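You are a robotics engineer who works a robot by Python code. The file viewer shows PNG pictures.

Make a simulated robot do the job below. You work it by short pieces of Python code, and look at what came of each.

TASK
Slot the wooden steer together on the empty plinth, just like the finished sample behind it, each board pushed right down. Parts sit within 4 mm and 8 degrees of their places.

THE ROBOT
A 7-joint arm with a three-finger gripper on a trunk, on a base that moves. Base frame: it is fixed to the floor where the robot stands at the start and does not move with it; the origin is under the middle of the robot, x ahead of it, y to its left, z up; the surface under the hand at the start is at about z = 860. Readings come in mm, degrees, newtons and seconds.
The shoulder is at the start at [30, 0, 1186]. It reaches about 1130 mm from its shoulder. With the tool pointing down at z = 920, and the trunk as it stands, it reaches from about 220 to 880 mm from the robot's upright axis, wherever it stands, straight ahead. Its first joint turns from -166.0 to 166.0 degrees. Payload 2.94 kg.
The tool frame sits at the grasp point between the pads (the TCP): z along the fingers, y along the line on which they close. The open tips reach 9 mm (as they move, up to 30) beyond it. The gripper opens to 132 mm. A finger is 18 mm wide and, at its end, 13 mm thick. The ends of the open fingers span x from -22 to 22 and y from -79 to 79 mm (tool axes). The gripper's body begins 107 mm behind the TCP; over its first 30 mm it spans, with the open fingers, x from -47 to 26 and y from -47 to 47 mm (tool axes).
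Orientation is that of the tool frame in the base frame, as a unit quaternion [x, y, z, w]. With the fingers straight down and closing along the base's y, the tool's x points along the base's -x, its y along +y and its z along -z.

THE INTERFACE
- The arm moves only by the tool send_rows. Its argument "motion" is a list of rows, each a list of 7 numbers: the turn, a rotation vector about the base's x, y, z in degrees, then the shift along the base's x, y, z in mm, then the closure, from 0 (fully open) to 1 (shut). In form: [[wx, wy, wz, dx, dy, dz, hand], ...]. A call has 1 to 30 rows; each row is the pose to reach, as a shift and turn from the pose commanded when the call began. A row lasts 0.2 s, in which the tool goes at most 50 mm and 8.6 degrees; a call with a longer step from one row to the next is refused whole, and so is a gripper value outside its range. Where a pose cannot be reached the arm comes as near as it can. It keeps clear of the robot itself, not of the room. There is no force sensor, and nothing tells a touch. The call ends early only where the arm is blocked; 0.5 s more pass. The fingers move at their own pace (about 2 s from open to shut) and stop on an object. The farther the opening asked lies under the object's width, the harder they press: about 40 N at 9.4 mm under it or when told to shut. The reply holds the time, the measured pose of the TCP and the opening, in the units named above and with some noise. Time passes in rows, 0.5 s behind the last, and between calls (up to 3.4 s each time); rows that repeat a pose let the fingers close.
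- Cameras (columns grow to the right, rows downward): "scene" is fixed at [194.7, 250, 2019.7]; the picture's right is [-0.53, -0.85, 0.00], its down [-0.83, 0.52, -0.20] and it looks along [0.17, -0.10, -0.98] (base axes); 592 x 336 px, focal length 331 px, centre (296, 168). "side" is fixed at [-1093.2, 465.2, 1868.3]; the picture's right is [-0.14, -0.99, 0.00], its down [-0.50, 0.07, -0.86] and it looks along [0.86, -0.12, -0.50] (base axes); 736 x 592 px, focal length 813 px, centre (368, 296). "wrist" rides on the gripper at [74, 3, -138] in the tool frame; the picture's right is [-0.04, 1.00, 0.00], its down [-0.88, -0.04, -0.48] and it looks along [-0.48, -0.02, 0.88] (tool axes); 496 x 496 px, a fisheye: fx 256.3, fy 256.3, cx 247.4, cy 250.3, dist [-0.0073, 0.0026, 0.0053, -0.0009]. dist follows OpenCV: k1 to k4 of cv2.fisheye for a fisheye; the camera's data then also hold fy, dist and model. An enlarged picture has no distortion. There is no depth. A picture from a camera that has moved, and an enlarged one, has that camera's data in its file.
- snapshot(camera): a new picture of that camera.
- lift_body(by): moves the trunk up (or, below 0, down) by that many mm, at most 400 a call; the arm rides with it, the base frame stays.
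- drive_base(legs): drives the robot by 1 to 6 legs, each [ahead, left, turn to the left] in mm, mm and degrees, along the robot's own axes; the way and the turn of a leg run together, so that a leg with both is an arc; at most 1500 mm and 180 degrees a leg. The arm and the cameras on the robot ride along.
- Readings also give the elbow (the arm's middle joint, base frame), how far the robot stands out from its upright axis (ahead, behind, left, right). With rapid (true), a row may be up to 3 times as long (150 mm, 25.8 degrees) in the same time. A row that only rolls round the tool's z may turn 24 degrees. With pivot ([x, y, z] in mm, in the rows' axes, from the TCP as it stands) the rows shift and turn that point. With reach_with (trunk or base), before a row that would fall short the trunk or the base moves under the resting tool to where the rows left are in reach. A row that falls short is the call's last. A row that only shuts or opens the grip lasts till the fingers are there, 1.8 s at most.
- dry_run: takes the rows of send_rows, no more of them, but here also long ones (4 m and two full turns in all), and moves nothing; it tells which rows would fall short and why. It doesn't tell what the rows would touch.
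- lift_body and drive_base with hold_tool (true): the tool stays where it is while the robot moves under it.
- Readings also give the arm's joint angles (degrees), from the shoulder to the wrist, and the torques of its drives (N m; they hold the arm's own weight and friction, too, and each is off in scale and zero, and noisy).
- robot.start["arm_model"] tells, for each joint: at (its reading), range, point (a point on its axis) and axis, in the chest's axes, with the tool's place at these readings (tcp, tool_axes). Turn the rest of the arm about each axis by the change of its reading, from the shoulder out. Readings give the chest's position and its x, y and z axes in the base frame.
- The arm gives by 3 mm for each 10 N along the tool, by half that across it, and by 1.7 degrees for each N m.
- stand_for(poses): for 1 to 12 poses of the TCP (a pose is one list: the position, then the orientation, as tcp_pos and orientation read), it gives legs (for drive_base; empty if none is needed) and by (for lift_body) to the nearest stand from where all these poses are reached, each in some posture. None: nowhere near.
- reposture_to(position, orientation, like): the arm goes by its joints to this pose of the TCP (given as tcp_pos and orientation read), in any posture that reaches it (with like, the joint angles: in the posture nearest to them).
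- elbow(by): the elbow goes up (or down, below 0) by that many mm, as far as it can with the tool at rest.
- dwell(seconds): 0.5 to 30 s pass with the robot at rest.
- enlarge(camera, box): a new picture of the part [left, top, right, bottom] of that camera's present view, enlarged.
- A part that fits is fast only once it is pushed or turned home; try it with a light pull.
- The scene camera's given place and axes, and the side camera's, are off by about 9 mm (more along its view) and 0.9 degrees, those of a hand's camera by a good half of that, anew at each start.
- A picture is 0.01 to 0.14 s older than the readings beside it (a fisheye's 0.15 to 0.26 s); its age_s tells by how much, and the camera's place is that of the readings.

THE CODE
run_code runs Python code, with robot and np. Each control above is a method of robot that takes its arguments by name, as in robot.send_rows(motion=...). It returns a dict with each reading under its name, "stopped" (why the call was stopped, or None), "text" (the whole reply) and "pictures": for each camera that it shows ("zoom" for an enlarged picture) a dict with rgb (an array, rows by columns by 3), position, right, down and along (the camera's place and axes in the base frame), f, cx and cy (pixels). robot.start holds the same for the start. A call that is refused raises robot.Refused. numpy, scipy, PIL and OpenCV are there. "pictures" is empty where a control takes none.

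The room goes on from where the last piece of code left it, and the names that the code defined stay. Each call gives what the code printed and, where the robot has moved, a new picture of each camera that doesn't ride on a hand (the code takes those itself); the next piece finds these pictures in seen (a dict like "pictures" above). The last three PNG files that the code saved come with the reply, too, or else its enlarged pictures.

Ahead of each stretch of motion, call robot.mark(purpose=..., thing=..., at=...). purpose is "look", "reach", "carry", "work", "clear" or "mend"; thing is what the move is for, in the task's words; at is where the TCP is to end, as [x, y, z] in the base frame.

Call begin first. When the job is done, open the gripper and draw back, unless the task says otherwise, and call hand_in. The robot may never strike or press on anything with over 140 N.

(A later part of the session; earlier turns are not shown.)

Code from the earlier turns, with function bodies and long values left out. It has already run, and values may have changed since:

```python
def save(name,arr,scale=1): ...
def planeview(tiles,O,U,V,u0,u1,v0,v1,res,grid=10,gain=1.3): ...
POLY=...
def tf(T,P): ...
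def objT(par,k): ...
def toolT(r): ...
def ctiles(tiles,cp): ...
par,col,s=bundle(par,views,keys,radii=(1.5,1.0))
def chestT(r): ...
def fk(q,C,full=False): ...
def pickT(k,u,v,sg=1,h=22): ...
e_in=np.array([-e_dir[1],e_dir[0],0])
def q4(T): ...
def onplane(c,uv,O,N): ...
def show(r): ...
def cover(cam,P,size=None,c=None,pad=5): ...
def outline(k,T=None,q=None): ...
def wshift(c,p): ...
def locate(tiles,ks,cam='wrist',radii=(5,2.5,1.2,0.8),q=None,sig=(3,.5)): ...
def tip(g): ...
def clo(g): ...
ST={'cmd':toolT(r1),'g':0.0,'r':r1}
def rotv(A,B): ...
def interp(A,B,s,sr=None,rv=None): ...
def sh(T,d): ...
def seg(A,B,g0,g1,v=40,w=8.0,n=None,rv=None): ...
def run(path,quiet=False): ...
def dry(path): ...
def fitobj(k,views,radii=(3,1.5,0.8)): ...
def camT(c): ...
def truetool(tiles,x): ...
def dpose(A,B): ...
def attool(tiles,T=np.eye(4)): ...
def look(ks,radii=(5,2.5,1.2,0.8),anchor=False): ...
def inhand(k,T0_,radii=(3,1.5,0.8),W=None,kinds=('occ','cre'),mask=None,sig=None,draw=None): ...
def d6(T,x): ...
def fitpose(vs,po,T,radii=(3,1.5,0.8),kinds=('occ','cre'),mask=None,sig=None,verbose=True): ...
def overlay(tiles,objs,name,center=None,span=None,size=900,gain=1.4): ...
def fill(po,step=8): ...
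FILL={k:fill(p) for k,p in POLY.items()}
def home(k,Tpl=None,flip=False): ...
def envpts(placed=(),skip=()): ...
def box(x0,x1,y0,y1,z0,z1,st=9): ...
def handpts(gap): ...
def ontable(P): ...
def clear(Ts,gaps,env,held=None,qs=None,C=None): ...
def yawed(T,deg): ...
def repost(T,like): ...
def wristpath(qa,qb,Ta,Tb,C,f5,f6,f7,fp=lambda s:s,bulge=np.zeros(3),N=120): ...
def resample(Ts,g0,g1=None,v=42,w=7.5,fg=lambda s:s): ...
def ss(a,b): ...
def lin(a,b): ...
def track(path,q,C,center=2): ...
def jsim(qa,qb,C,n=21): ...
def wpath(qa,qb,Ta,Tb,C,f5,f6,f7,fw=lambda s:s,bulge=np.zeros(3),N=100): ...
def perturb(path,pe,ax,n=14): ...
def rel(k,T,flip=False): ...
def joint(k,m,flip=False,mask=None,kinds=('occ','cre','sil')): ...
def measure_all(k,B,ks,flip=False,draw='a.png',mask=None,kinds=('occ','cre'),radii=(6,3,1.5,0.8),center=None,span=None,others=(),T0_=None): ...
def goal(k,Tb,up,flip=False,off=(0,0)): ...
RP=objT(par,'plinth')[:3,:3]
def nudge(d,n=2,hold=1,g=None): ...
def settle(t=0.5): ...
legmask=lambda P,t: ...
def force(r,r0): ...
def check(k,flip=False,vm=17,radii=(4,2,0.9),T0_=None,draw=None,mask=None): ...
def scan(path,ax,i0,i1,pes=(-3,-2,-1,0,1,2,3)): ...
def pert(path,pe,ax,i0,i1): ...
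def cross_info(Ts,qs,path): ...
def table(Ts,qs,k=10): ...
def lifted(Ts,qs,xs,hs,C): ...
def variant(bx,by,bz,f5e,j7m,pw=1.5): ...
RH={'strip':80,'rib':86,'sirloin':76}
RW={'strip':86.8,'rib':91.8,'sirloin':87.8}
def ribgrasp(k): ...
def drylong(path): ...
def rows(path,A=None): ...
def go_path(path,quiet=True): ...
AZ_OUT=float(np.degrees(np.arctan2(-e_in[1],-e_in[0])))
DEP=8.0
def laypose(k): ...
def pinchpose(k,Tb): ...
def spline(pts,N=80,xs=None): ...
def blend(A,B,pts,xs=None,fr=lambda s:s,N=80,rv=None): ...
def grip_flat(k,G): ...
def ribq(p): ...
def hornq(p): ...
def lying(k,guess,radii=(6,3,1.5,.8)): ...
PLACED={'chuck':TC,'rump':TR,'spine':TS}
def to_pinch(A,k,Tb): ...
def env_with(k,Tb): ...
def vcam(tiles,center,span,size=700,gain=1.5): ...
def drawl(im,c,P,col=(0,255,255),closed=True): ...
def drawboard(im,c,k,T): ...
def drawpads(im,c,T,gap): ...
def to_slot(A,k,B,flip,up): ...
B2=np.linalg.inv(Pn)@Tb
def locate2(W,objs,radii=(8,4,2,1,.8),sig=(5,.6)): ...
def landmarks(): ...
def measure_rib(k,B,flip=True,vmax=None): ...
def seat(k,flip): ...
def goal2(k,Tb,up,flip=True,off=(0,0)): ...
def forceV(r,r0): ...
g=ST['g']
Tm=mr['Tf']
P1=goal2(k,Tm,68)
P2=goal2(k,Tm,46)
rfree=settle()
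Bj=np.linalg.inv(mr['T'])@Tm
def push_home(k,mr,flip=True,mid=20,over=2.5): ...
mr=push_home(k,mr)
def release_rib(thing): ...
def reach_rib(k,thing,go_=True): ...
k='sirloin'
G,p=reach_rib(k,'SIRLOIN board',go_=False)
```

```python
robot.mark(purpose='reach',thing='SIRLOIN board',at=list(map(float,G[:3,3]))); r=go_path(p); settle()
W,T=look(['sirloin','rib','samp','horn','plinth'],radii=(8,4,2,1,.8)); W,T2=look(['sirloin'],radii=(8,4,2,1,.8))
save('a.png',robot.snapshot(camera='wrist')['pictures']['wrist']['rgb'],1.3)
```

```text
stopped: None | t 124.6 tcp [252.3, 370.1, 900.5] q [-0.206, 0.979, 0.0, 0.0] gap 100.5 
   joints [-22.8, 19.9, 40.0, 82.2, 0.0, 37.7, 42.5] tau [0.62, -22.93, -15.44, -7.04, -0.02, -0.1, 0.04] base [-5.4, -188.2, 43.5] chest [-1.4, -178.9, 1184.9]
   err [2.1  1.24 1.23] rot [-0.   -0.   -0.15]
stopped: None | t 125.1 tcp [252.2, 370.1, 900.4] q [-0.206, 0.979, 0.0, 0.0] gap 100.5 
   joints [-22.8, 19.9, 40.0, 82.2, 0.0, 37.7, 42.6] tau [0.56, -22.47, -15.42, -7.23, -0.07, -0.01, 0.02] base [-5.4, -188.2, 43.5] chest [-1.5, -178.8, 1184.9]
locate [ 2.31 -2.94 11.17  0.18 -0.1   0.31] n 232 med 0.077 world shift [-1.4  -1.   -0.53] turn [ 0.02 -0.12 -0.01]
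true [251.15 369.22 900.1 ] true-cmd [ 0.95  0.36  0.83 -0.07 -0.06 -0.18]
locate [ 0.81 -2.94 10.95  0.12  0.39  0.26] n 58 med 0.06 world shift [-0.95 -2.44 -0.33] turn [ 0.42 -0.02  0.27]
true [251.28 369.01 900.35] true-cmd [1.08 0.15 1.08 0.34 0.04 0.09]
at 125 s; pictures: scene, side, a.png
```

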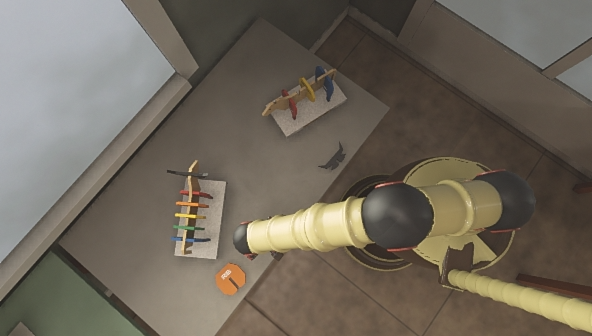

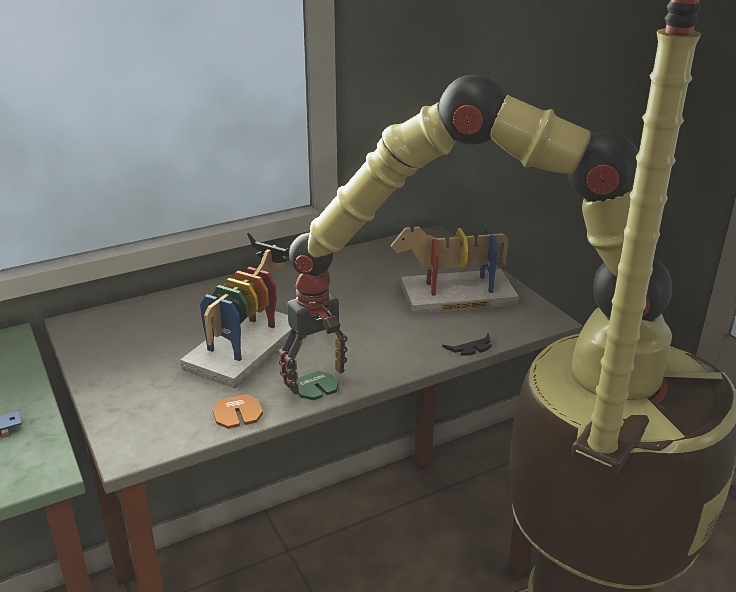

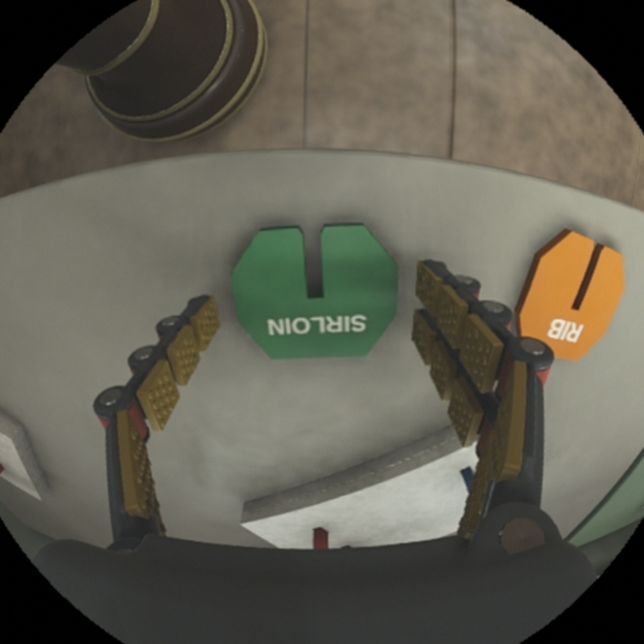

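```python
def carry_lay(k,G,T,thing):
    ST['cmd']=T.copy(); B,r=grip_flat(k,G)
    if abs(r['finger_gap']-RW[k])>3: print('BAD GRIP'); return None
    B0=np.linalg.inv(G)@objT(par,k); B0[:2,3]=B[:2,3]; zread=r['tcp_pos'][2]
    LP=sh(laypose(k)@np.linalg.inv(B0),-e_in*2); g=ST['g']; a=G[:3,3]; e=LP[:3,3]
    T1=blend(ST['cmd'],sh(LP,[0,0,6]),[a+[2,-5,30],np.array([372,40,a[2]+75]),e+[-12,25,38]],xs=[0,.08,.5,.88,1],fr=lin(.1,.92)); p=resample(T1,g,v=46)
    clear([x[0] for x in p],RW[k],envpts(list(PLACED)),(k,B0)); print(len(p))
    if not drylong(p): return None
    robot.mark(purpose='carry',thing=thing,at=list(map(float,LP[:3,3])))
    r=go_path(p)
    if r is None: return None
    dz=r['tcp_pos'][2]-(885.5+tip(RW[k])-tip(86)); print('down',dz)
    A=ST['cmd']; P1=sh(A,[0,0,-dz]); go=clo(RW[k]+12)
    r=run([(P1,g),(P1,g),(P1,g),(P1,go),(sh(P1,[0,0,22]),go)])
    L=laypose(k); return LP,lying(k,[L[0,3],L[1,3],AZ_OUT])
out=carry_lay(k,G,T,'SIRLOIN board')
```

```text
stopped: None | t 127.1 tcp [251.3, 370.4, 885.1] q [-0.206, 0.979, 0.0, 0.002] gap 88.0 
   joints [-23.0, 21.1, 40.6, 81.8, -0.2, 36.0, 42.9] tau [0.6, -20.91, -14.03, -6.63, -0.08, -0.45, 0.06] base [-5.4, -188.2, 43.5] chest [-1.0, -180.6, 1185.5]
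   err [1.1  1.54 0.83] rot [ 0.05 -0.22 -0.15]
fit d [-0.04 -0.63 -0.85 -0.73 -0.57 -0.15] sd [0.08 0.16 0.31 0.43 0.26 0.2 ] [(95, 0.05)]
depth 22.278124275560714 tip 25.44483446572319 origin [36.64  0.11 22.28]
{'hand-plinth': (31.0, 14), 'hand-rump*': (54.0, 11), 'hand-table': (6.3, 15), 'held-plinth': (41.2, 13), 'held-table': (6.0, 15)}
16
dry: every row is in reach
stopped: None | t 131.0 tcp [454.7, -229.2, 888.2] q [0.572, 0.82, 0.0, 0.003] gap 88.0 
   joints [52.1, 4.8, 47.6, 102.0, -0.2, 25.2, 61.4] tau [0.84, -16.09, -13.57, -5.57, 0.02, -0.03, 0.01] base [-5.4, -188.2, 43.5] chest [-0.3, -183.0, 1183.9]
   err [-0.8  -0.49 -2.07] rot [-0.2  -0.28  0.17]
down 3.0937036277379093
stopped: None | t 133.7 tcp [455.1, -228.1, 908.7] q [0.572, 0.82, -0.001, 0.001] gap 99.9 
   joints [51.9, 2.9, 46.2, 103.0, -0.3, 27.6, 61.7] tau [0.28, -15.7, -13.53, -6.05, -0.1, 0.07, 0.02] base [-5.4, -188.2, 43.5] chest [0.6, -184.6, 1184.6]
   err [-0.4   0.61 -0.48] rot [-0.16 -0.03  0.17]
sirloin [ 442.71 -195.91  -69.57] moved [ 0.34 -3.54  0.4 ] [np.float64(0.12), np.float64(0.08)]
overhang 25.215825406516053 along 63.106079730609494
at 134 s; pictures: scene, side, a.png
```

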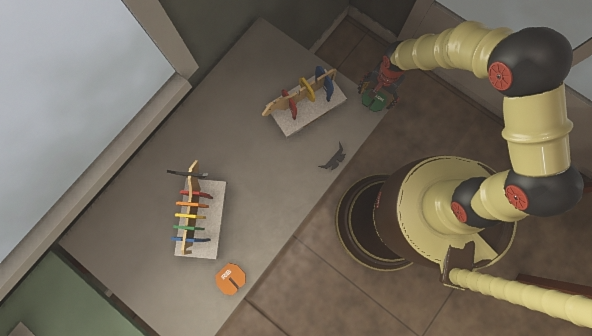

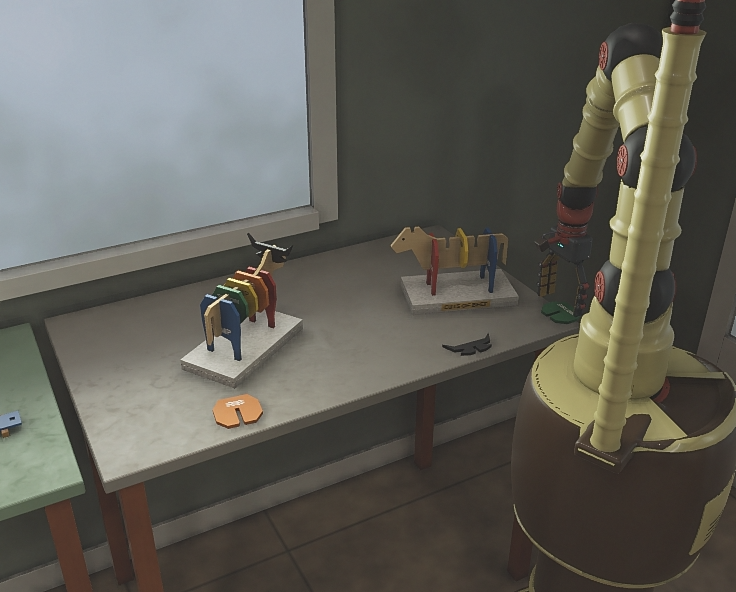

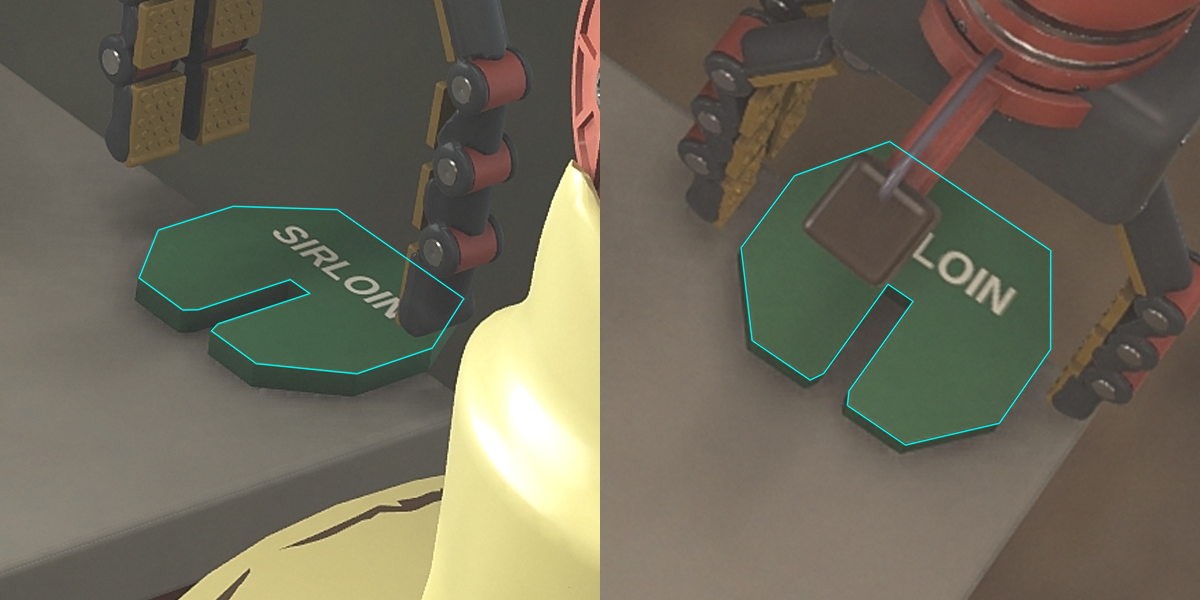

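```python
def to_pinch(A,k,Tb):
    Pn=pinchpose(k,Tb); z=Pn[:3,2]; P0=sh(Pn,-z*21); a=A[:3,3]
    Ts=blend(A,P0,[a+[0,0,20]-z*52,P0[:3,3]+[0,0,26]-z*20],xs=[0,.33,.75,1],fr=lin(.02,.95))
    return Ts,Pn
def prepinch(k,Tb,LP,thing):
    ST['cmd']=toolT(ST['r']); ST['cmd'][:3,:3]=LP[:3,:3]; ST['cmd'][:3,3]+=[0,-1,0]
    T2,Pn=to_pinch(ST['cmd'],k,Tb); p2=resample(T2,ST['g'],clo(30),fg=lin(0.05,.8),w=8); gaps=[131.8*(1-g) for _,g in p2]
    C=chestT(ST['r']); clear([p[0] for p in p2],gaps,env_with(k,Tb)); clear([p[0] for p in p2],[100]*2+gaps[:-2],env_with(k,Tb))
    if not drylong(p2+[(sh(Pn,Pn[:3,2]*3),p2[-1][1])]): return None
    robot.mark(purpose='reach',thing=thing,at=list(map(float,Pn[:3,3])))
    r=go_path(p2); settle()
    Tb=lying(k,par[k],radii=(2,.8)); Tr=toolT(ST['r'])
    W=cover('wrist',np.vstack([outline(k,Tb),tf(Tr,[[0,15,30],[0,-15,30]])])); B=np.linalg.inv(Tr)@Tb
    Bw,_=fitpose([(attool(W),np.zeros(6))],POLY[k]*.997,B,radii=(4,2,1),kinds=('occ','cre','sil'),sig=[1,1,5,.3,.3,.3],mask=lambda P,t:(P[:,0]*np.sign(B[0,0])>23)|(P[:,1]>RH[k]-2))
    c,im=vcam(attool(W),tf(Bw,[0,70,0]),110); drawboard(im,c,k,Bw); drawpads(im,c,np.eye(4),29.9)
    S=cover('scene',np.vstack([outline(k,Tb),tf(Tr,[[0,15,-30],[0,-15,30]])])); top=tf(Bw,[0,RH[k]*.997,0])
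    im2=planeview(ctiles(S,par['scene']),tf(Tb,[0,RH[k]*.997,15-top[1]]),Tb[:3,0],-Tb[:3,1],-42,42,-50,34,0.12,grid=5,gain=1.8)
    save('a.png',np.hstack([im,im2[:700]])); print('top edge in tool: by readings',tf(B,[0,RH[k]*.997,0]),'by wrist',top)
    return Pn,Tb,top
LP,Tb=out; out2=prepinch(k,Tb,LP,'SIRLOIN board')
```

```text
{'hand-plinth': (54.2, 0), 'hand-lying': (14.9, 15), 'hand-table': (31.5, 0)}
{'hand-plinth': (54.2, 0), 'hand-lying': (14.9, 15), 'hand-table': (31.8, 0)}
dry: every row is in reach
stopped: None | t 137.3 tcp [483.5, -304.5, 863.9] q [-0.124, 0.694, 0.698, -0.125] gap 29.7 
   joints [78.7, 68.3, 30.4, 49.3, 39.1, 115.9, -70.7] tau [0.73, -28.64, -12.99, -4.74, 0.54, 2.98, 0.11] base [-5.4, -188.2, 43.5] chest [3.7, -187.5, 1187.1]
   err [0.04 0.82 0.7 ] rot [ 0.3   0.14 -0.15]
stopped: None | t 137.9 tcp [483.9, -304.5, 863.7] q [-0.123, 0.695, 0.697, -0.125] gap 29.7 
   joints [78.7, 68.2, 30.4, 49.3, 39.2, 115.9, -70.5] tau [0.72, -28.79, -12.98, -4.89, 0.47, 2.99, 0.05] base [-5.4, -188.2, 43.5] chest [3.5, -187.5, 1187.0]
sirloin [ 442.77 -195.9   -69.62] moved [ 0.06  0.   -0.05] [np.float64(0.12), np.float64(0.08)]
overhang 25.23372424291077 along 63.167051553534385
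fit d [-0.22 -0.29  1.31 -0.32 -0.19  0.01] sd [0.9  0.93 0.15 0.17 0.15 0.3 ] [(75, 0.13)]
top edge in tool: by readings [ 0.86 -1.33 40.32] by wrist [ 0.63 -0.3  40.61]
at 138 s; pictures: scene, side, a.png
```

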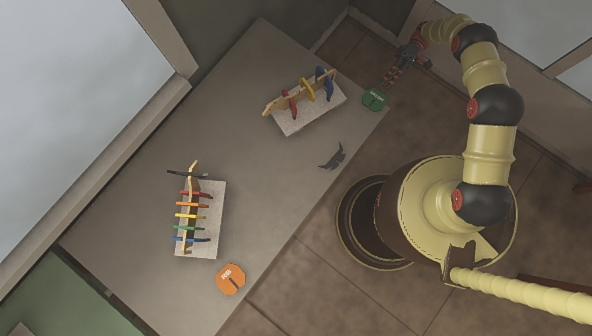

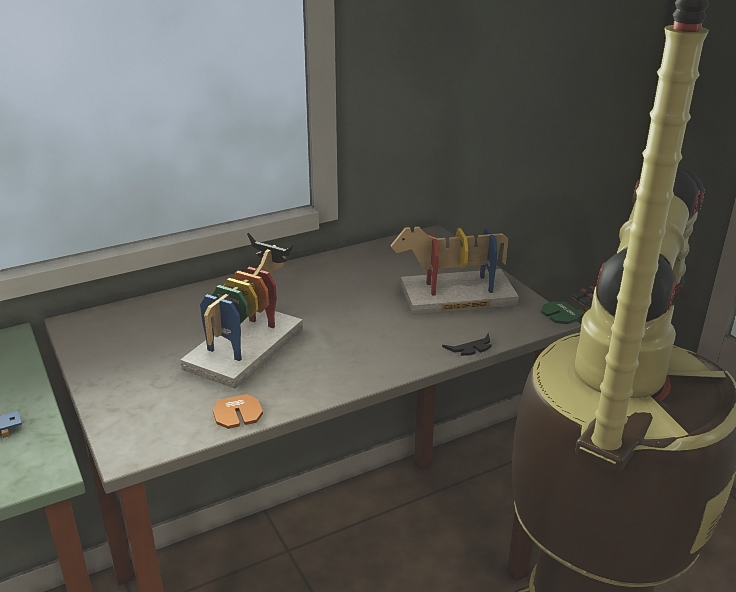

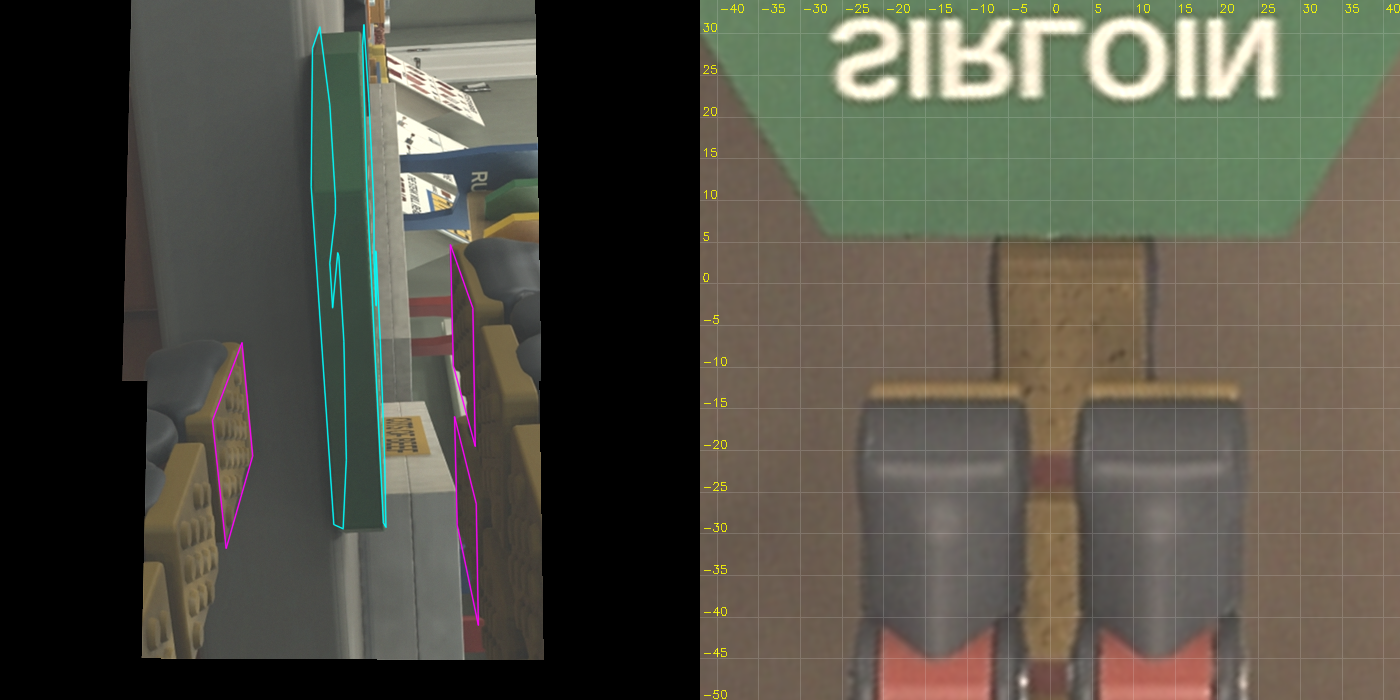

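```python
def pinch_carry(k,Pn,Tb,top,gapmm,thing):
    global rfree
    A=ST['cmd']; g=ST['g']; z=A[:3,2]; P1=sh(A,z*(gapmm+2+DEP+0.2)+[0,0,0.8+top[1]])
    r=run(seg(A,P1,g,g,n=2)+[(P1,g),(P1,1.0),(P1,1.0)])
    if abs(r['finger_gap']-8)>1.5: print('BAD PINCH'); return None
    B2=np.linalg.inv(Pn)@Tb; B2[1,3]=0; B2[2,3]+=0.3; ST['cmd']=Pn.copy(); g=ST['g']
    T3,E=to_slot(ST['cmd'],k,B2,True,RH[k]-38+28+12); p3=resample(T3,g,v=42,w=7.5)
    clear([p[0] for p in p3],8,envpts(list(PLACED)),(k,B2))
    if not drylong(p3): return None
    robot.mark(purpose='carry',thing=thing,at=list(map(float,(home(k,flip=True)@np.linalg.inv(B2))[:3,3])))
    r=go_path(p3); rfree=settle()
    return measure_rib(k,B2)
Pn,Tb,top=out2; mr=pinch_carry(k,Pn,Tb,top,12.0,'SIRLOIN board')
```

```text
stopped: None | t 139.9 tcp [476.1, -284.1, 864.9] q [-0.123, 0.696, 0.696, -0.126] gap 8.0 
   joints [77.7, 65.6, 32.5, 52.2, 39.5, 113.6, -71.7] tau [0.25, -28.17, -13.06, -4.73, 0.44, 3.21, 0.08] base [-5.4, -188.2, 43.5] chest [3.4, -187.3, 1187.0]
   err [0.39 0.41 1.2 ] rot [-0.04  0.24 -0.15]
{'held-plinth': (55.9, 0), 'held-rump*': (28.0, 14), 'held-spine*': (9.8, 14), 'held-strip*': (27.1, 14), 'held-table': (34.5, 0)}
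dry: every row is in reach
stopped: None | t 143.4 tcp [574.0, -44.5, 1128.9] q [-0.01, 1.0, 0.002, 0.002] gap 8.0 
   joints [31.5, 4.8, 30.7, 84.0, 0.3, 59.9, 10.7] tau [-0.72, -18.7, -15.57, -9.76, -0.06, -0.16, 0.03] base [-5.4, -188.2, 43.5] chest [0.8, -183.4, 1187.5]
   err [-1.37  1.17  2.2 ] rot [ 0.23 -0.28  0.04]
stopped: None | t 143.9 tcp [576.1, -43.1, 1127.7] q [-0.01, 1.0, 0.001, 0.0] gap 8.0 
   joints [31.4, 5.1, 30.7, 83.8, 0.1, 60.2, 10.9] tau [0.93, -19.35, -15.35, -9.42, -0.01, -0.02, -0.04] base [-5.4, -188.2, 43.5] chest [0.9, -183.2, 1187.4]
fit d [ 0.77 -0.12 -1.58  1.27 -0.08  0.57] sd [0.13 0.16 0.07 0.11 0.06 0.27] [(131, 0.09), (113, 0.1)]
fixed rel [-0.57 -0.16 78.9  -0.52 -1.16 -0.04]  slot at [ 0.28  0.93 -0.09  0.12  0.02  0.3 ]
locate2 [ 3.65 -2.31 12.43  0.14 -0.07  0.28] 772 0.13
fit d [-0.29 -0.17 -0.67  1.04  0.45  0.06] sd [0.92 0.96 0.29 0.12 0.47 0.98] [(39, 0.04)]
wrist rel [-0.93 -0.53 78.84  0.02 -0.97  0.48] tool true-cmd [-0.97  1.95  0.99  0.07 -0.08  0.04]
at 144 s; pictures: scene, side, a.png
```

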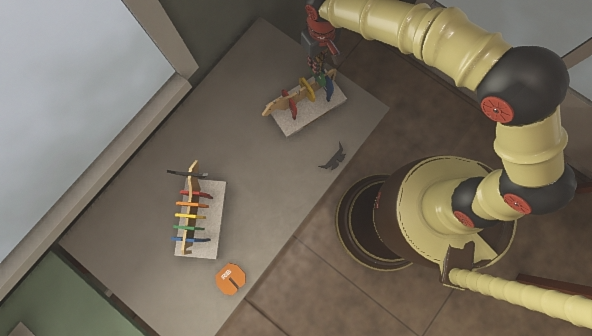

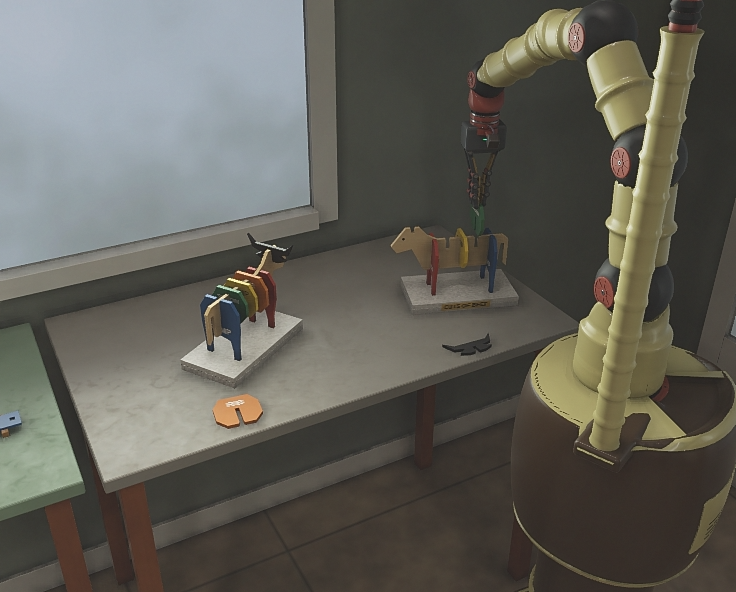

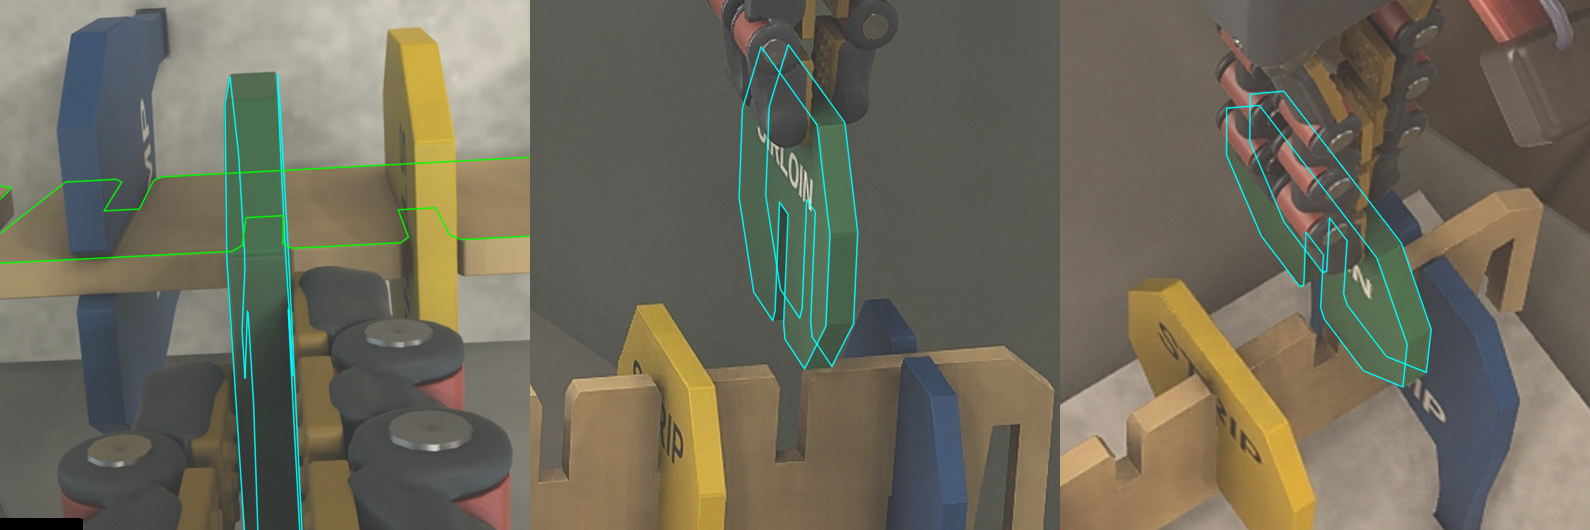

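```python
def push_home(k,mr,flip=True,mid=20,over=2.5,off=(-0.2,-0.3)):
    Tm=interp(mr['Tf'],mr['Tw'],.5); ST['cmd']=mr['T'].copy(); g=ST['g']; h=rel(k,Tm,flip)[2]
    P1=goal2(k,Tm,h-12,flip,off); P15=goal2(k,Tm,RH[k]-38+6,flip,off); P2=goal2(k,Tm,mid,flip,off); P3=goal2(k,Tm,-over,flip,off)
    r=run([(P1,g)]+seg(P1,P15,g,g,v=16)+seg(P15,P2,g,g,v=7)+[(P2,g)]); f=forceV(r,rfree); print('force',f)
    if np.linalg.norm(f)<9:
        r=run(seg(P2,P3,g,g,v=6)); r=settle(); print('force',forceV(r,rfree))
    return measure_rib(k,np.linalg.inv(mr['T'])@Tm,flip)
robot.mark(purpose='work',thing='SIRLOIN board',at=list(map(float,(seat(k,True)@np.linalg.inv(mr['Bw']))[:3,3])))
mr=push_home(k,mr)
```

```text
stopped: None | t 145.7 tcp [575.0, -46.6, 1069.4] q [-0.011, 1.0, 0.009, 0.004] gap 8.0 
   joints [32.2, 6.7, 34.1, 85.6, 1.3, 52.7, 9.3] tau [1.19, -20.26, -15.8, -8.98, -0.04, -0.15, -0.03] base [-5.4, -188.2, 43.5] chest [0.9, -183.3, 1187.4]
   err [ 0.18 -0.24  0.68] rot [-0.13 -0.08  0.03]
force [-0.12  0.13 -0.21]
stopped: None | t 146.8 tcp [575.1, -45.5, 1050.1] q [-0.011, 1.0, 0.009, 0.005] gap 8.0 
   joints [32.2, 7.6, 35.1, 85.9, 1.4, 50.4, 9.3] tau [1.05, -18.06, -14.28, -7.92, -0.06, -0.19, -0.04] base [-5.4, -188.2, 43.5] chest [0.7, -183.4, 1187.5]
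   err [0.28 0.86 3.88] rot [-0.13 -0.19  0.03]
stopped: None | t 147.3 tcp [575.1, -45.6, 1050.1] q [-0.011, 1.0, 0.009, 0.005] gap 8.0 
   joints [32.2, 7.7, 35.1, 85.8, 1.4, 50.4, 9.3] tau [0.46, -18.06, -14.45, -8.15, -0.09, -0.18, 0.09] base [-5.4, -188.2, 43.5] chest [0.3, -183.4, 1187.5]
force [-0.34  0.11  2.76]
fit d [ 0.07 -1.25 -1.36 -0.08 -0.37  0.22] sd [0.16 0.23 0.08 0.12 0.08 0.41] [(92, 0.13), (91, 0.14)]
fixed rel [ 0.87  1.09  0.03  0.08 -0.02 -0.04]  slot at [ 0.28  0.93 -0.09  0.12  0.02  0.3 ]
locate2 [ 2.04 -2.1  11.52  0.16 -0.04  0.18] 692 0.17
fit d [-0.05 -0.08  0.2  -0.14  0.15 -0.02] sd [0.91 0.96 0.29 0.12 0.46 0.98] [(40, 0.01)]
wrist rel [ 0.33  1.28 -0.05  0.4   0.14  0.43] tool true-cmd [ 0.16 -0.49  2.61 -0.01 -0.26 -0.02]
at 147 s; pictures: scene, side, a.png
```

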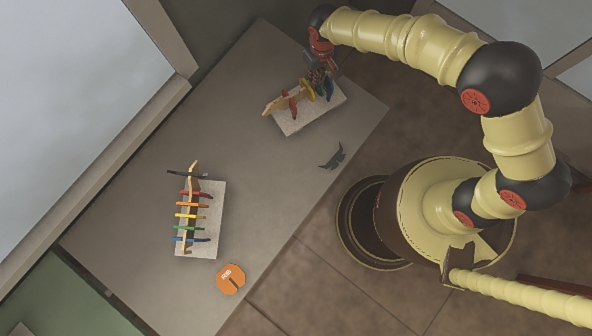

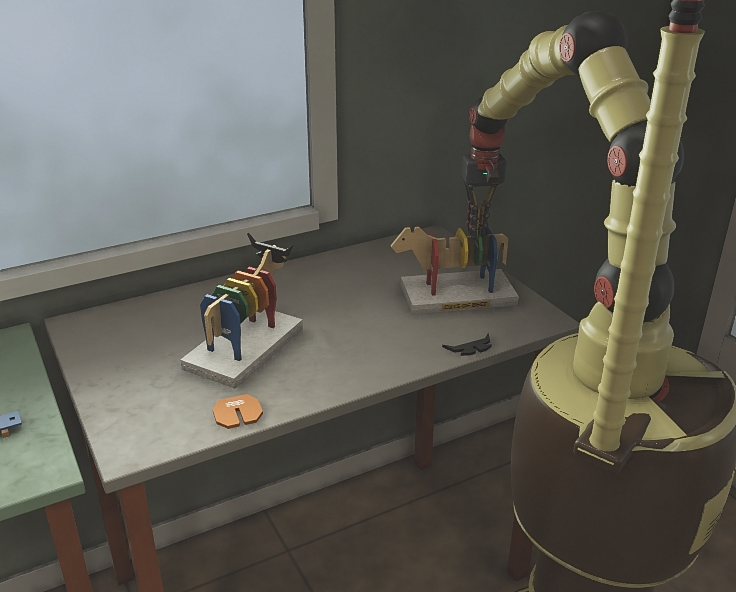

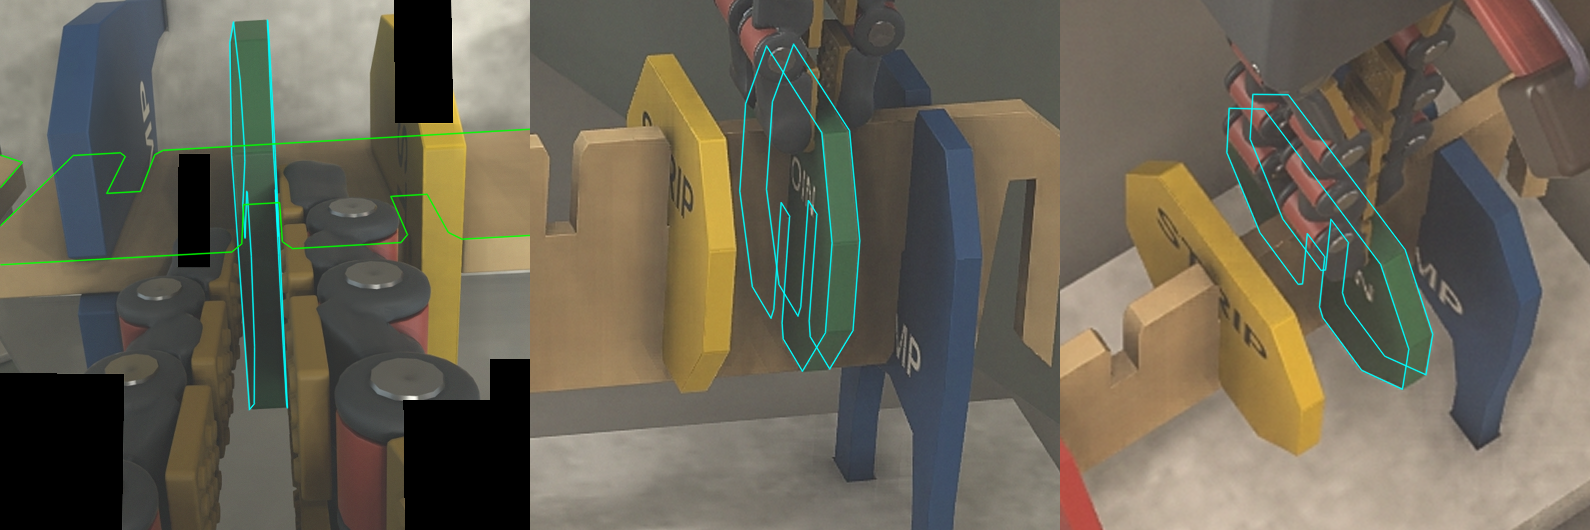

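```python
r=release_rib('SIRLOIN board')
PLACED['sirloin']=check('sirloin',flip=True,vm=-5,radii=(2,.9),draw='a.png'); PLACED['spine']=check('spine',vm=-10,radii=(2,.9))
k='rib'; G,p=reach_rib(k,'RIB board',go_=False)
```

```text
sirloin rel [ 0.86  0.91 -0.25 -0.23 -0.23  0.01] [(140, 0.15), (140, 0.13)]
spine rel [ 0.28  1.03 -0.15  0.14  0.04  0.24] [(464, 0.18), (445, 0.13)]
rib [147.15 522.1   11.9 ] moved [ 0.02 -0.02  0.06] [np.float64(0.03), np.float64(0.07)]
{'hand-chuck*': (68.3, 1), 'hand-rump*': (53.6, 0), 'hand-spine*': (56.0, 0), 'hand-strip*': (45.7, 0), 'hand-sirloin*': (45.1, 0), 'hand-table': (18.9, 17)}
18
{'hand-table': (3.9, 0)}
dry: every row is in reach
at 149 s; pictures: scene, side, a.png
```

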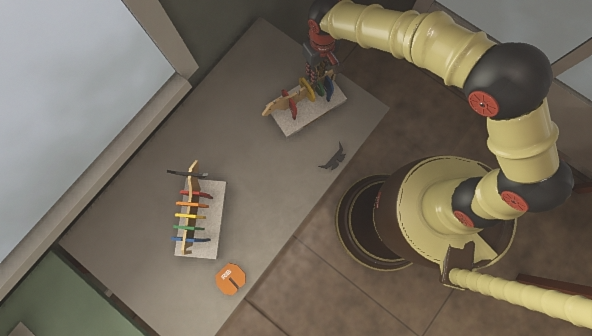

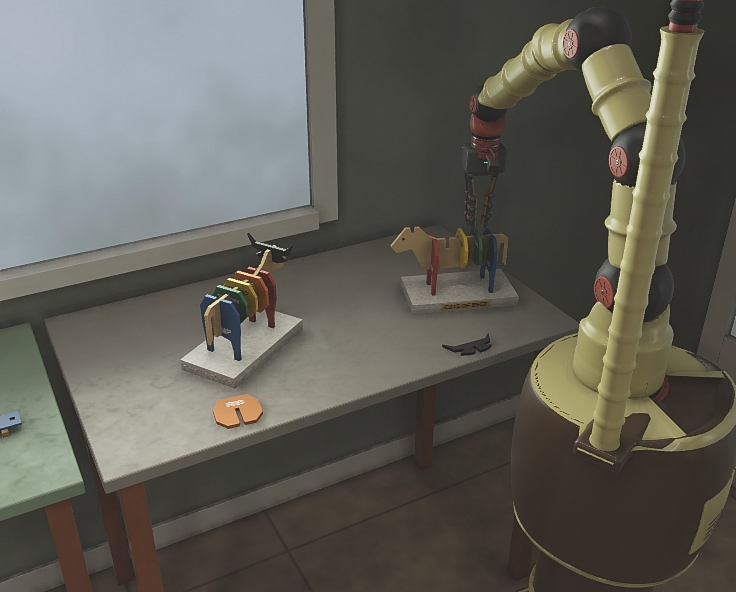

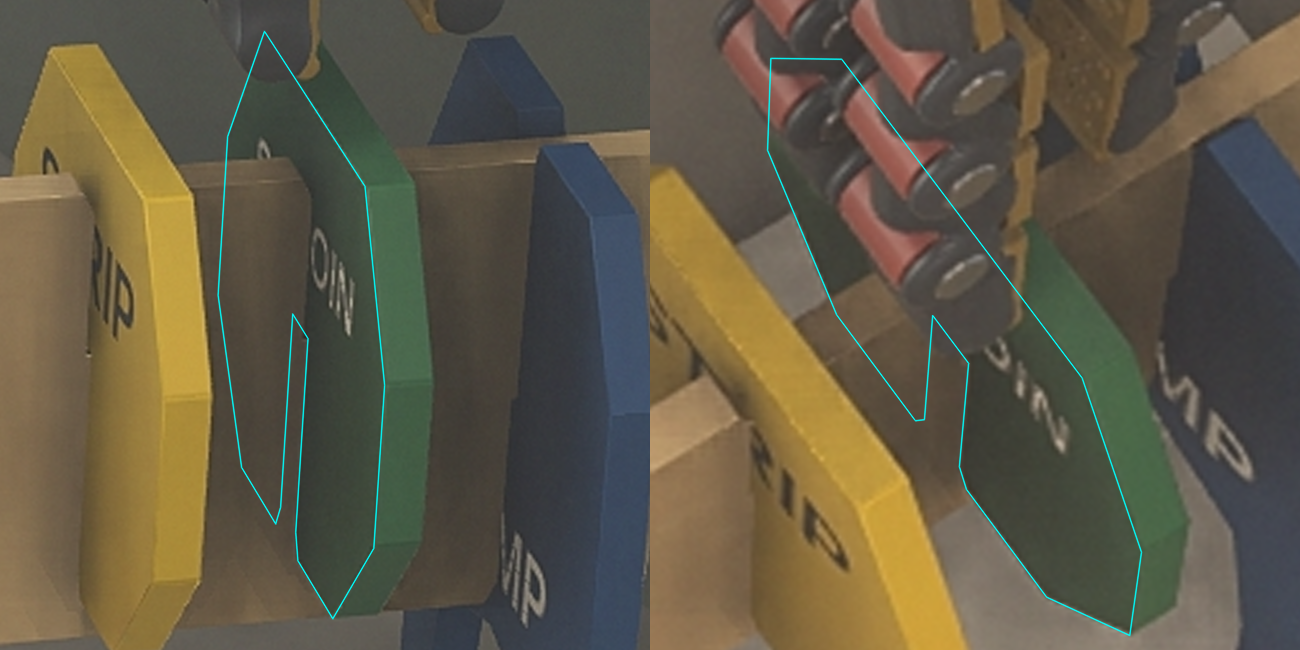

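```python
robot.mark(purpose='reach',thing='RIB board',at=list(map(float,G[:3,3]))); r=go_path(p); settle()
W,T=look(['rib','samp','horn','plinth'],radii=(8,4,2,1,.8)); W,T2=look(['rib'],radii=(8,4,2,1,.8))
save('a.png',robot.snapshot(camera='wrist')['pictures']['wrist']['rgb'],1.3)
```

```text
stopped: None | t 154.0 tcp [188.3, 533.0, 896.5] q [-0.102, 0.995, 0.001, 0.001] gap 103.8 
   joints [-32.8, 39.4, 29.5, 60.7, -0.1, 50.0, 64.6] tau [0.39, -28.75, -17.21, -8.64, -0.02, 0.04, -0.01] base [-5.4, -188.2, 43.5] chest [-1.9, -177.2, 1185.9]
   err [ 1.05  2.45 -1.89] rot [ 0.13 -0.1  -0.19]
stopped: None | t 154.5 tcp [188.0, 533.2, 896.4] q [-0.102, 0.995, 0.001, 0.001] gap 103.8 
   joints [-32.8, 39.4, 29.5, 60.7, -0.1, 50.0, 64.6] tau [0.46, -28.98, -17.17, -8.53, -0.08, -0.07, 0.05] base [-5.4, -188.2, 43.5] chest [-2.0, -177.1, 1185.9]
locate [ 2.66 -1.7  11.91  0.05 -0.08  0.37] n 110 med 0.029 world shift [-0.21 -0.11 -0.59] turn [ 0.06 -0.24 -0.05]
true [187.72 533.1  896.5 ] true-cmd [ 0.47  2.55 -1.89  0.09 -0.15 -0.17]
locate [ 2.41 -1.01 11.93  0.25  0.    0.39] n 65 med 0.026 world shift [ 0.44 -0.26 -0.28] turn [ 0.11 -0.02 -0.03]
true [187.89 533.08 896.56] true-cmd [ 0.64  2.53 -1.83  0.13  0.06 -0.15]
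at 155 s; pictures: scene, side, a.png
```

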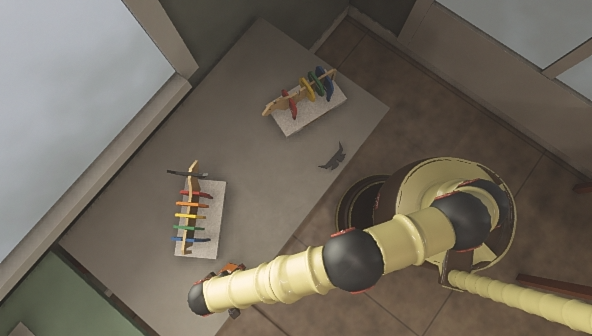

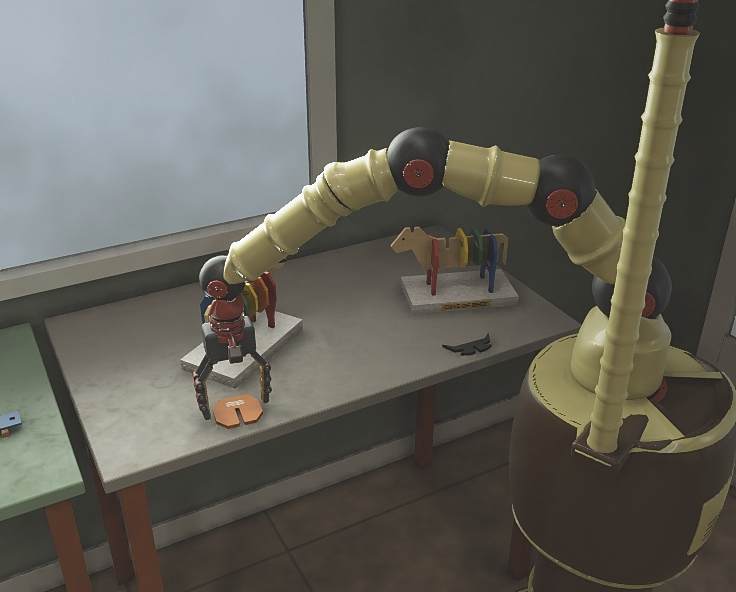

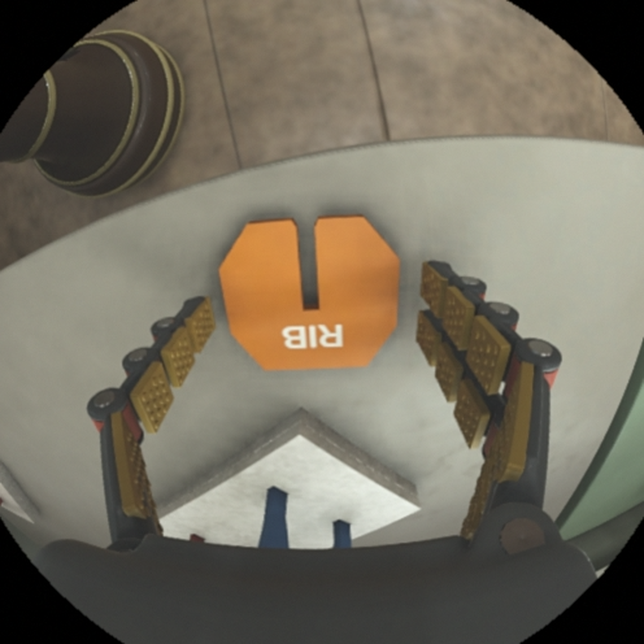

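```python
B0=np.linalg.inv(G)@objT(par,k); LP=sh(laypose(k)@np.linalg.inv(B0),-e_in*2); a=G[:3,3]; e=LP[:3,3]
T1=blend(G,sh(LP,[0,0,6]),[a+[2,-5,30],np.array([372,40,a[2]+75]),e+[-12,25,38]],xs=[0,.08,.5,.88,1],fr=lin(.1,.92))
env=envpts(list(PLACED)); dmin=min(env['sample'].query(np.vstack([tf(t,handpts(92)),tf(t@B0,FILL[k])]))[0].min() for t in T1); print('sample clearance',dmin)
if dmin>25: out=carry_lay(k,G,T,'RIB board')
```

```text
sample clearance 33.89129318942268
stopped: None | t 156.6 tcp [188.7, 529.8, 883.9] q [-0.102, 0.995, 0.0, 0.001] gap 92.3 
   joints [-32.7, 40.0, 30.0, 60.8, -0.1, 48.9, 64.5] tau [1.08, -27.47, -16.23, -7.95, -0.2, 0.26, 0.02] base [-5.4, -188.2, 43.5] chest [-2.2, -177.3, 1185.9]
   err [ 1.45 -0.75  0.51] rot [ 0.01 -0.11 -0.19]
fit d [ 0.06 -1.12 -0.98  0.21 -0.09  0.05] sd [0.06 0.16 0.28 0.43 0.22 0.16] [(107, 0.03)]
depth 21.984519360591662 tip 24.46557303536548 origin [42.1  -0.08 21.98]
{'hand-sample': (48.1, 1), 'hand-plinth': (27.1, 18), 'hand-rump*': (52.4, 16), 'hand-sirloin*': (60.7, 15), 'hand-table': (6.3, 19), 'held-sample': (33.3, 0), 'held-plinth': (36.5, 18), 'held-rump*': (67.0, 15), 'held-table': (6.0, 19)}
20
dry: every row is in reach
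stopped: None | t 161.3 tcp [455.4, -227.3, 891.3] q [0.57, 0.821, 0.001, 0.001] gap 92.3 
   joints [51.9, 4.7, 47.2, 102.4, 0.4, 25.4, 60.8] tau [0.69, -16.25, -13.56, -5.93, -0.06, -0.02, -0.04] base [-5.4, -188.2, 43.5] chest [-0.6, -184.3, 1186.5]
   err [ 1.25 -2.87  1.91] rot [ 0.03 -0.16  0.43]
down 7.078773113266038
stopped: None | t 163.9 tcp [453.3, -227.5, 907.1] q [0.574, 0.819, 0.0, 0.0] gap 103.8 
   joints [51.9, 3.3, 46.2, 103.1, 0.2, 27.3, 61.6] tau [-0.31, -16.26, -13.27, -5.81, -0.15, -0.16, 0.07] base [-5.4, -188.2, 43.5] chest [0.4, -184.4, 1186.5]
   err [-0.85 -3.07  2.79] rot [ 0.    0.   -0.08]
rib [ 440.4  -188.93  -69.97] moved [ 1.44 -5.91  0.  ] [np.float64(0.05), np.float64(0.08)]
overhang 27.786195658004285 along 63.32538160015951
at 164 s; pictures: scene, side, a.png
```

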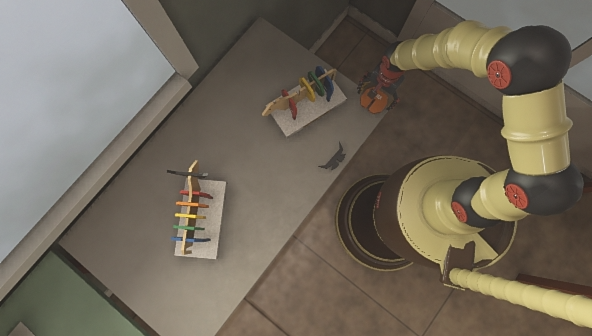

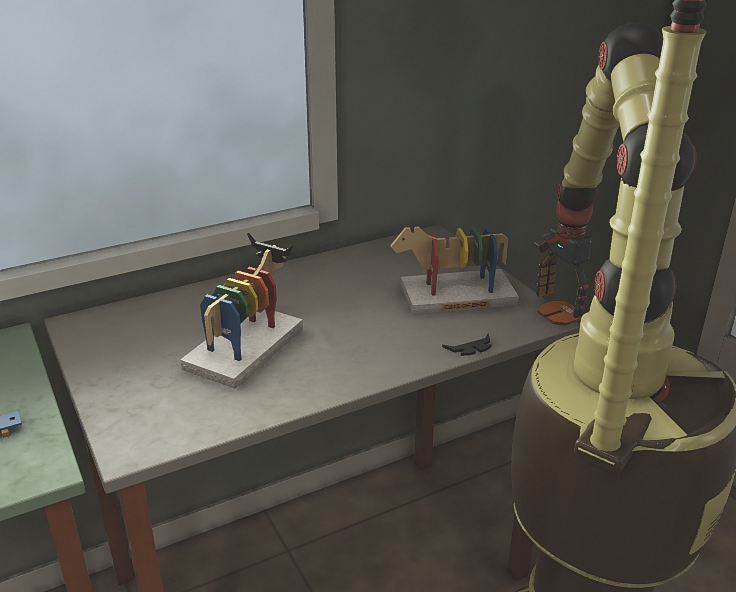

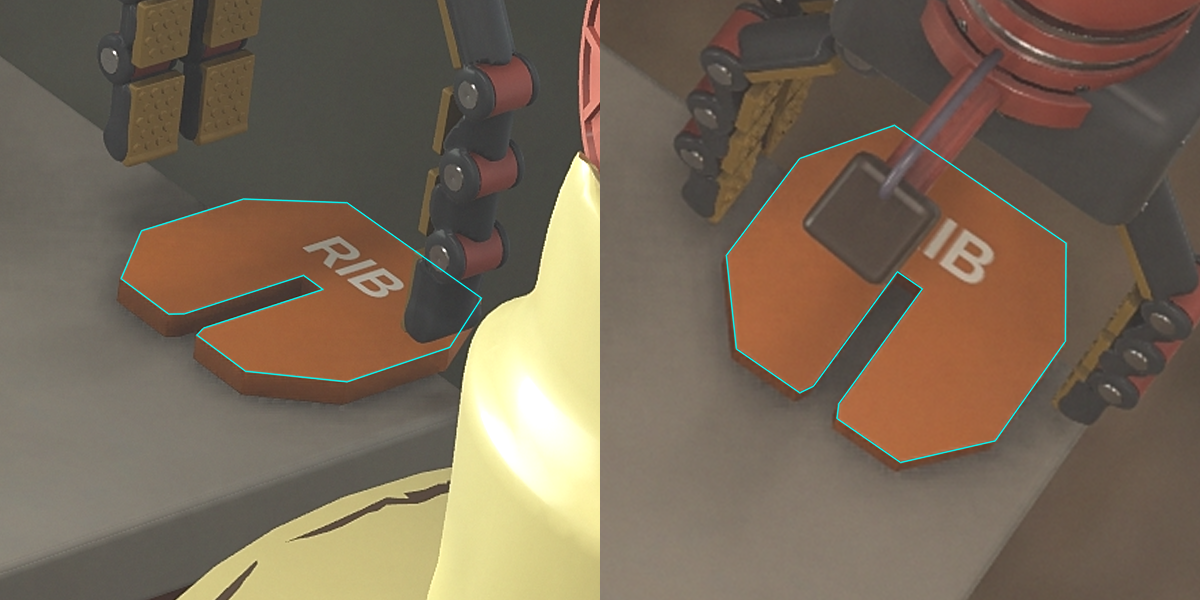

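```python
LP,Tb=out; out2=prepinch(k,Tb,LP,'RIB board')
```

```text
{'hand-plinth': (52.7, 0), 'hand-lying': (14.8, 15), 'hand-table': (31.3, 0)}
{'hand-plinth': (52.9, 0), 'hand-lying': (14.8, 15), 'hand-table': (30.1, 0)}
dry: every row is in reach
stopped: None | t 167.6 tcp [485.2, -306.0, 862.6] q [-0.122, 0.696, 0.696, -0.123] gap 30.5 
   joints [78.8, 68.3, 30.9, 48.4, 39.4, 115.9, -70.3] tau [-0.16, -28.42, -12.79, -4.92, 0.51, 3.02, 0.16] base [-5.4, -188.2, 43.5] chest [2.6, -186.5, 1186.5]
   err [ 1.41  1.93 -0.6 ] rot [-0.01  0.08 -0.07]
stopped: None | t 168.2 tcp [485.4, -306.0, 862.7] q [-0.122, 0.697, 0.696, -0.123] gap 30.5 
   joints [78.8, 68.3, 30.8, 48.6, 39.4, 115.9, -70.3] tau [0.77, -28.94, -13.33, -4.96, 0.47, 3.0, 0.1] base [-5.4, -188.2, 43.5] chest [2.6, -186.5, 1186.4]
rib [ 440.4  -188.91  -69.97] moved [ 0.    0.02 -0.01] [np.float64(0.07), np.float64(0.08)]
overhang 27.763535717843904 along 63.3343310524284
fit d [-0.59 -0.74  1.47  0.16 -0.07  0.02] sd [0.93 0.9  0.11 0.12 0.12 0.3 ] [(83, 0.11)]
top edge in tool: by readings [ 2.24 -0.16 39.71] by wrist [ 1.62  1.46 40.45]
at 168 s; pictures: scene, side, a.png
```

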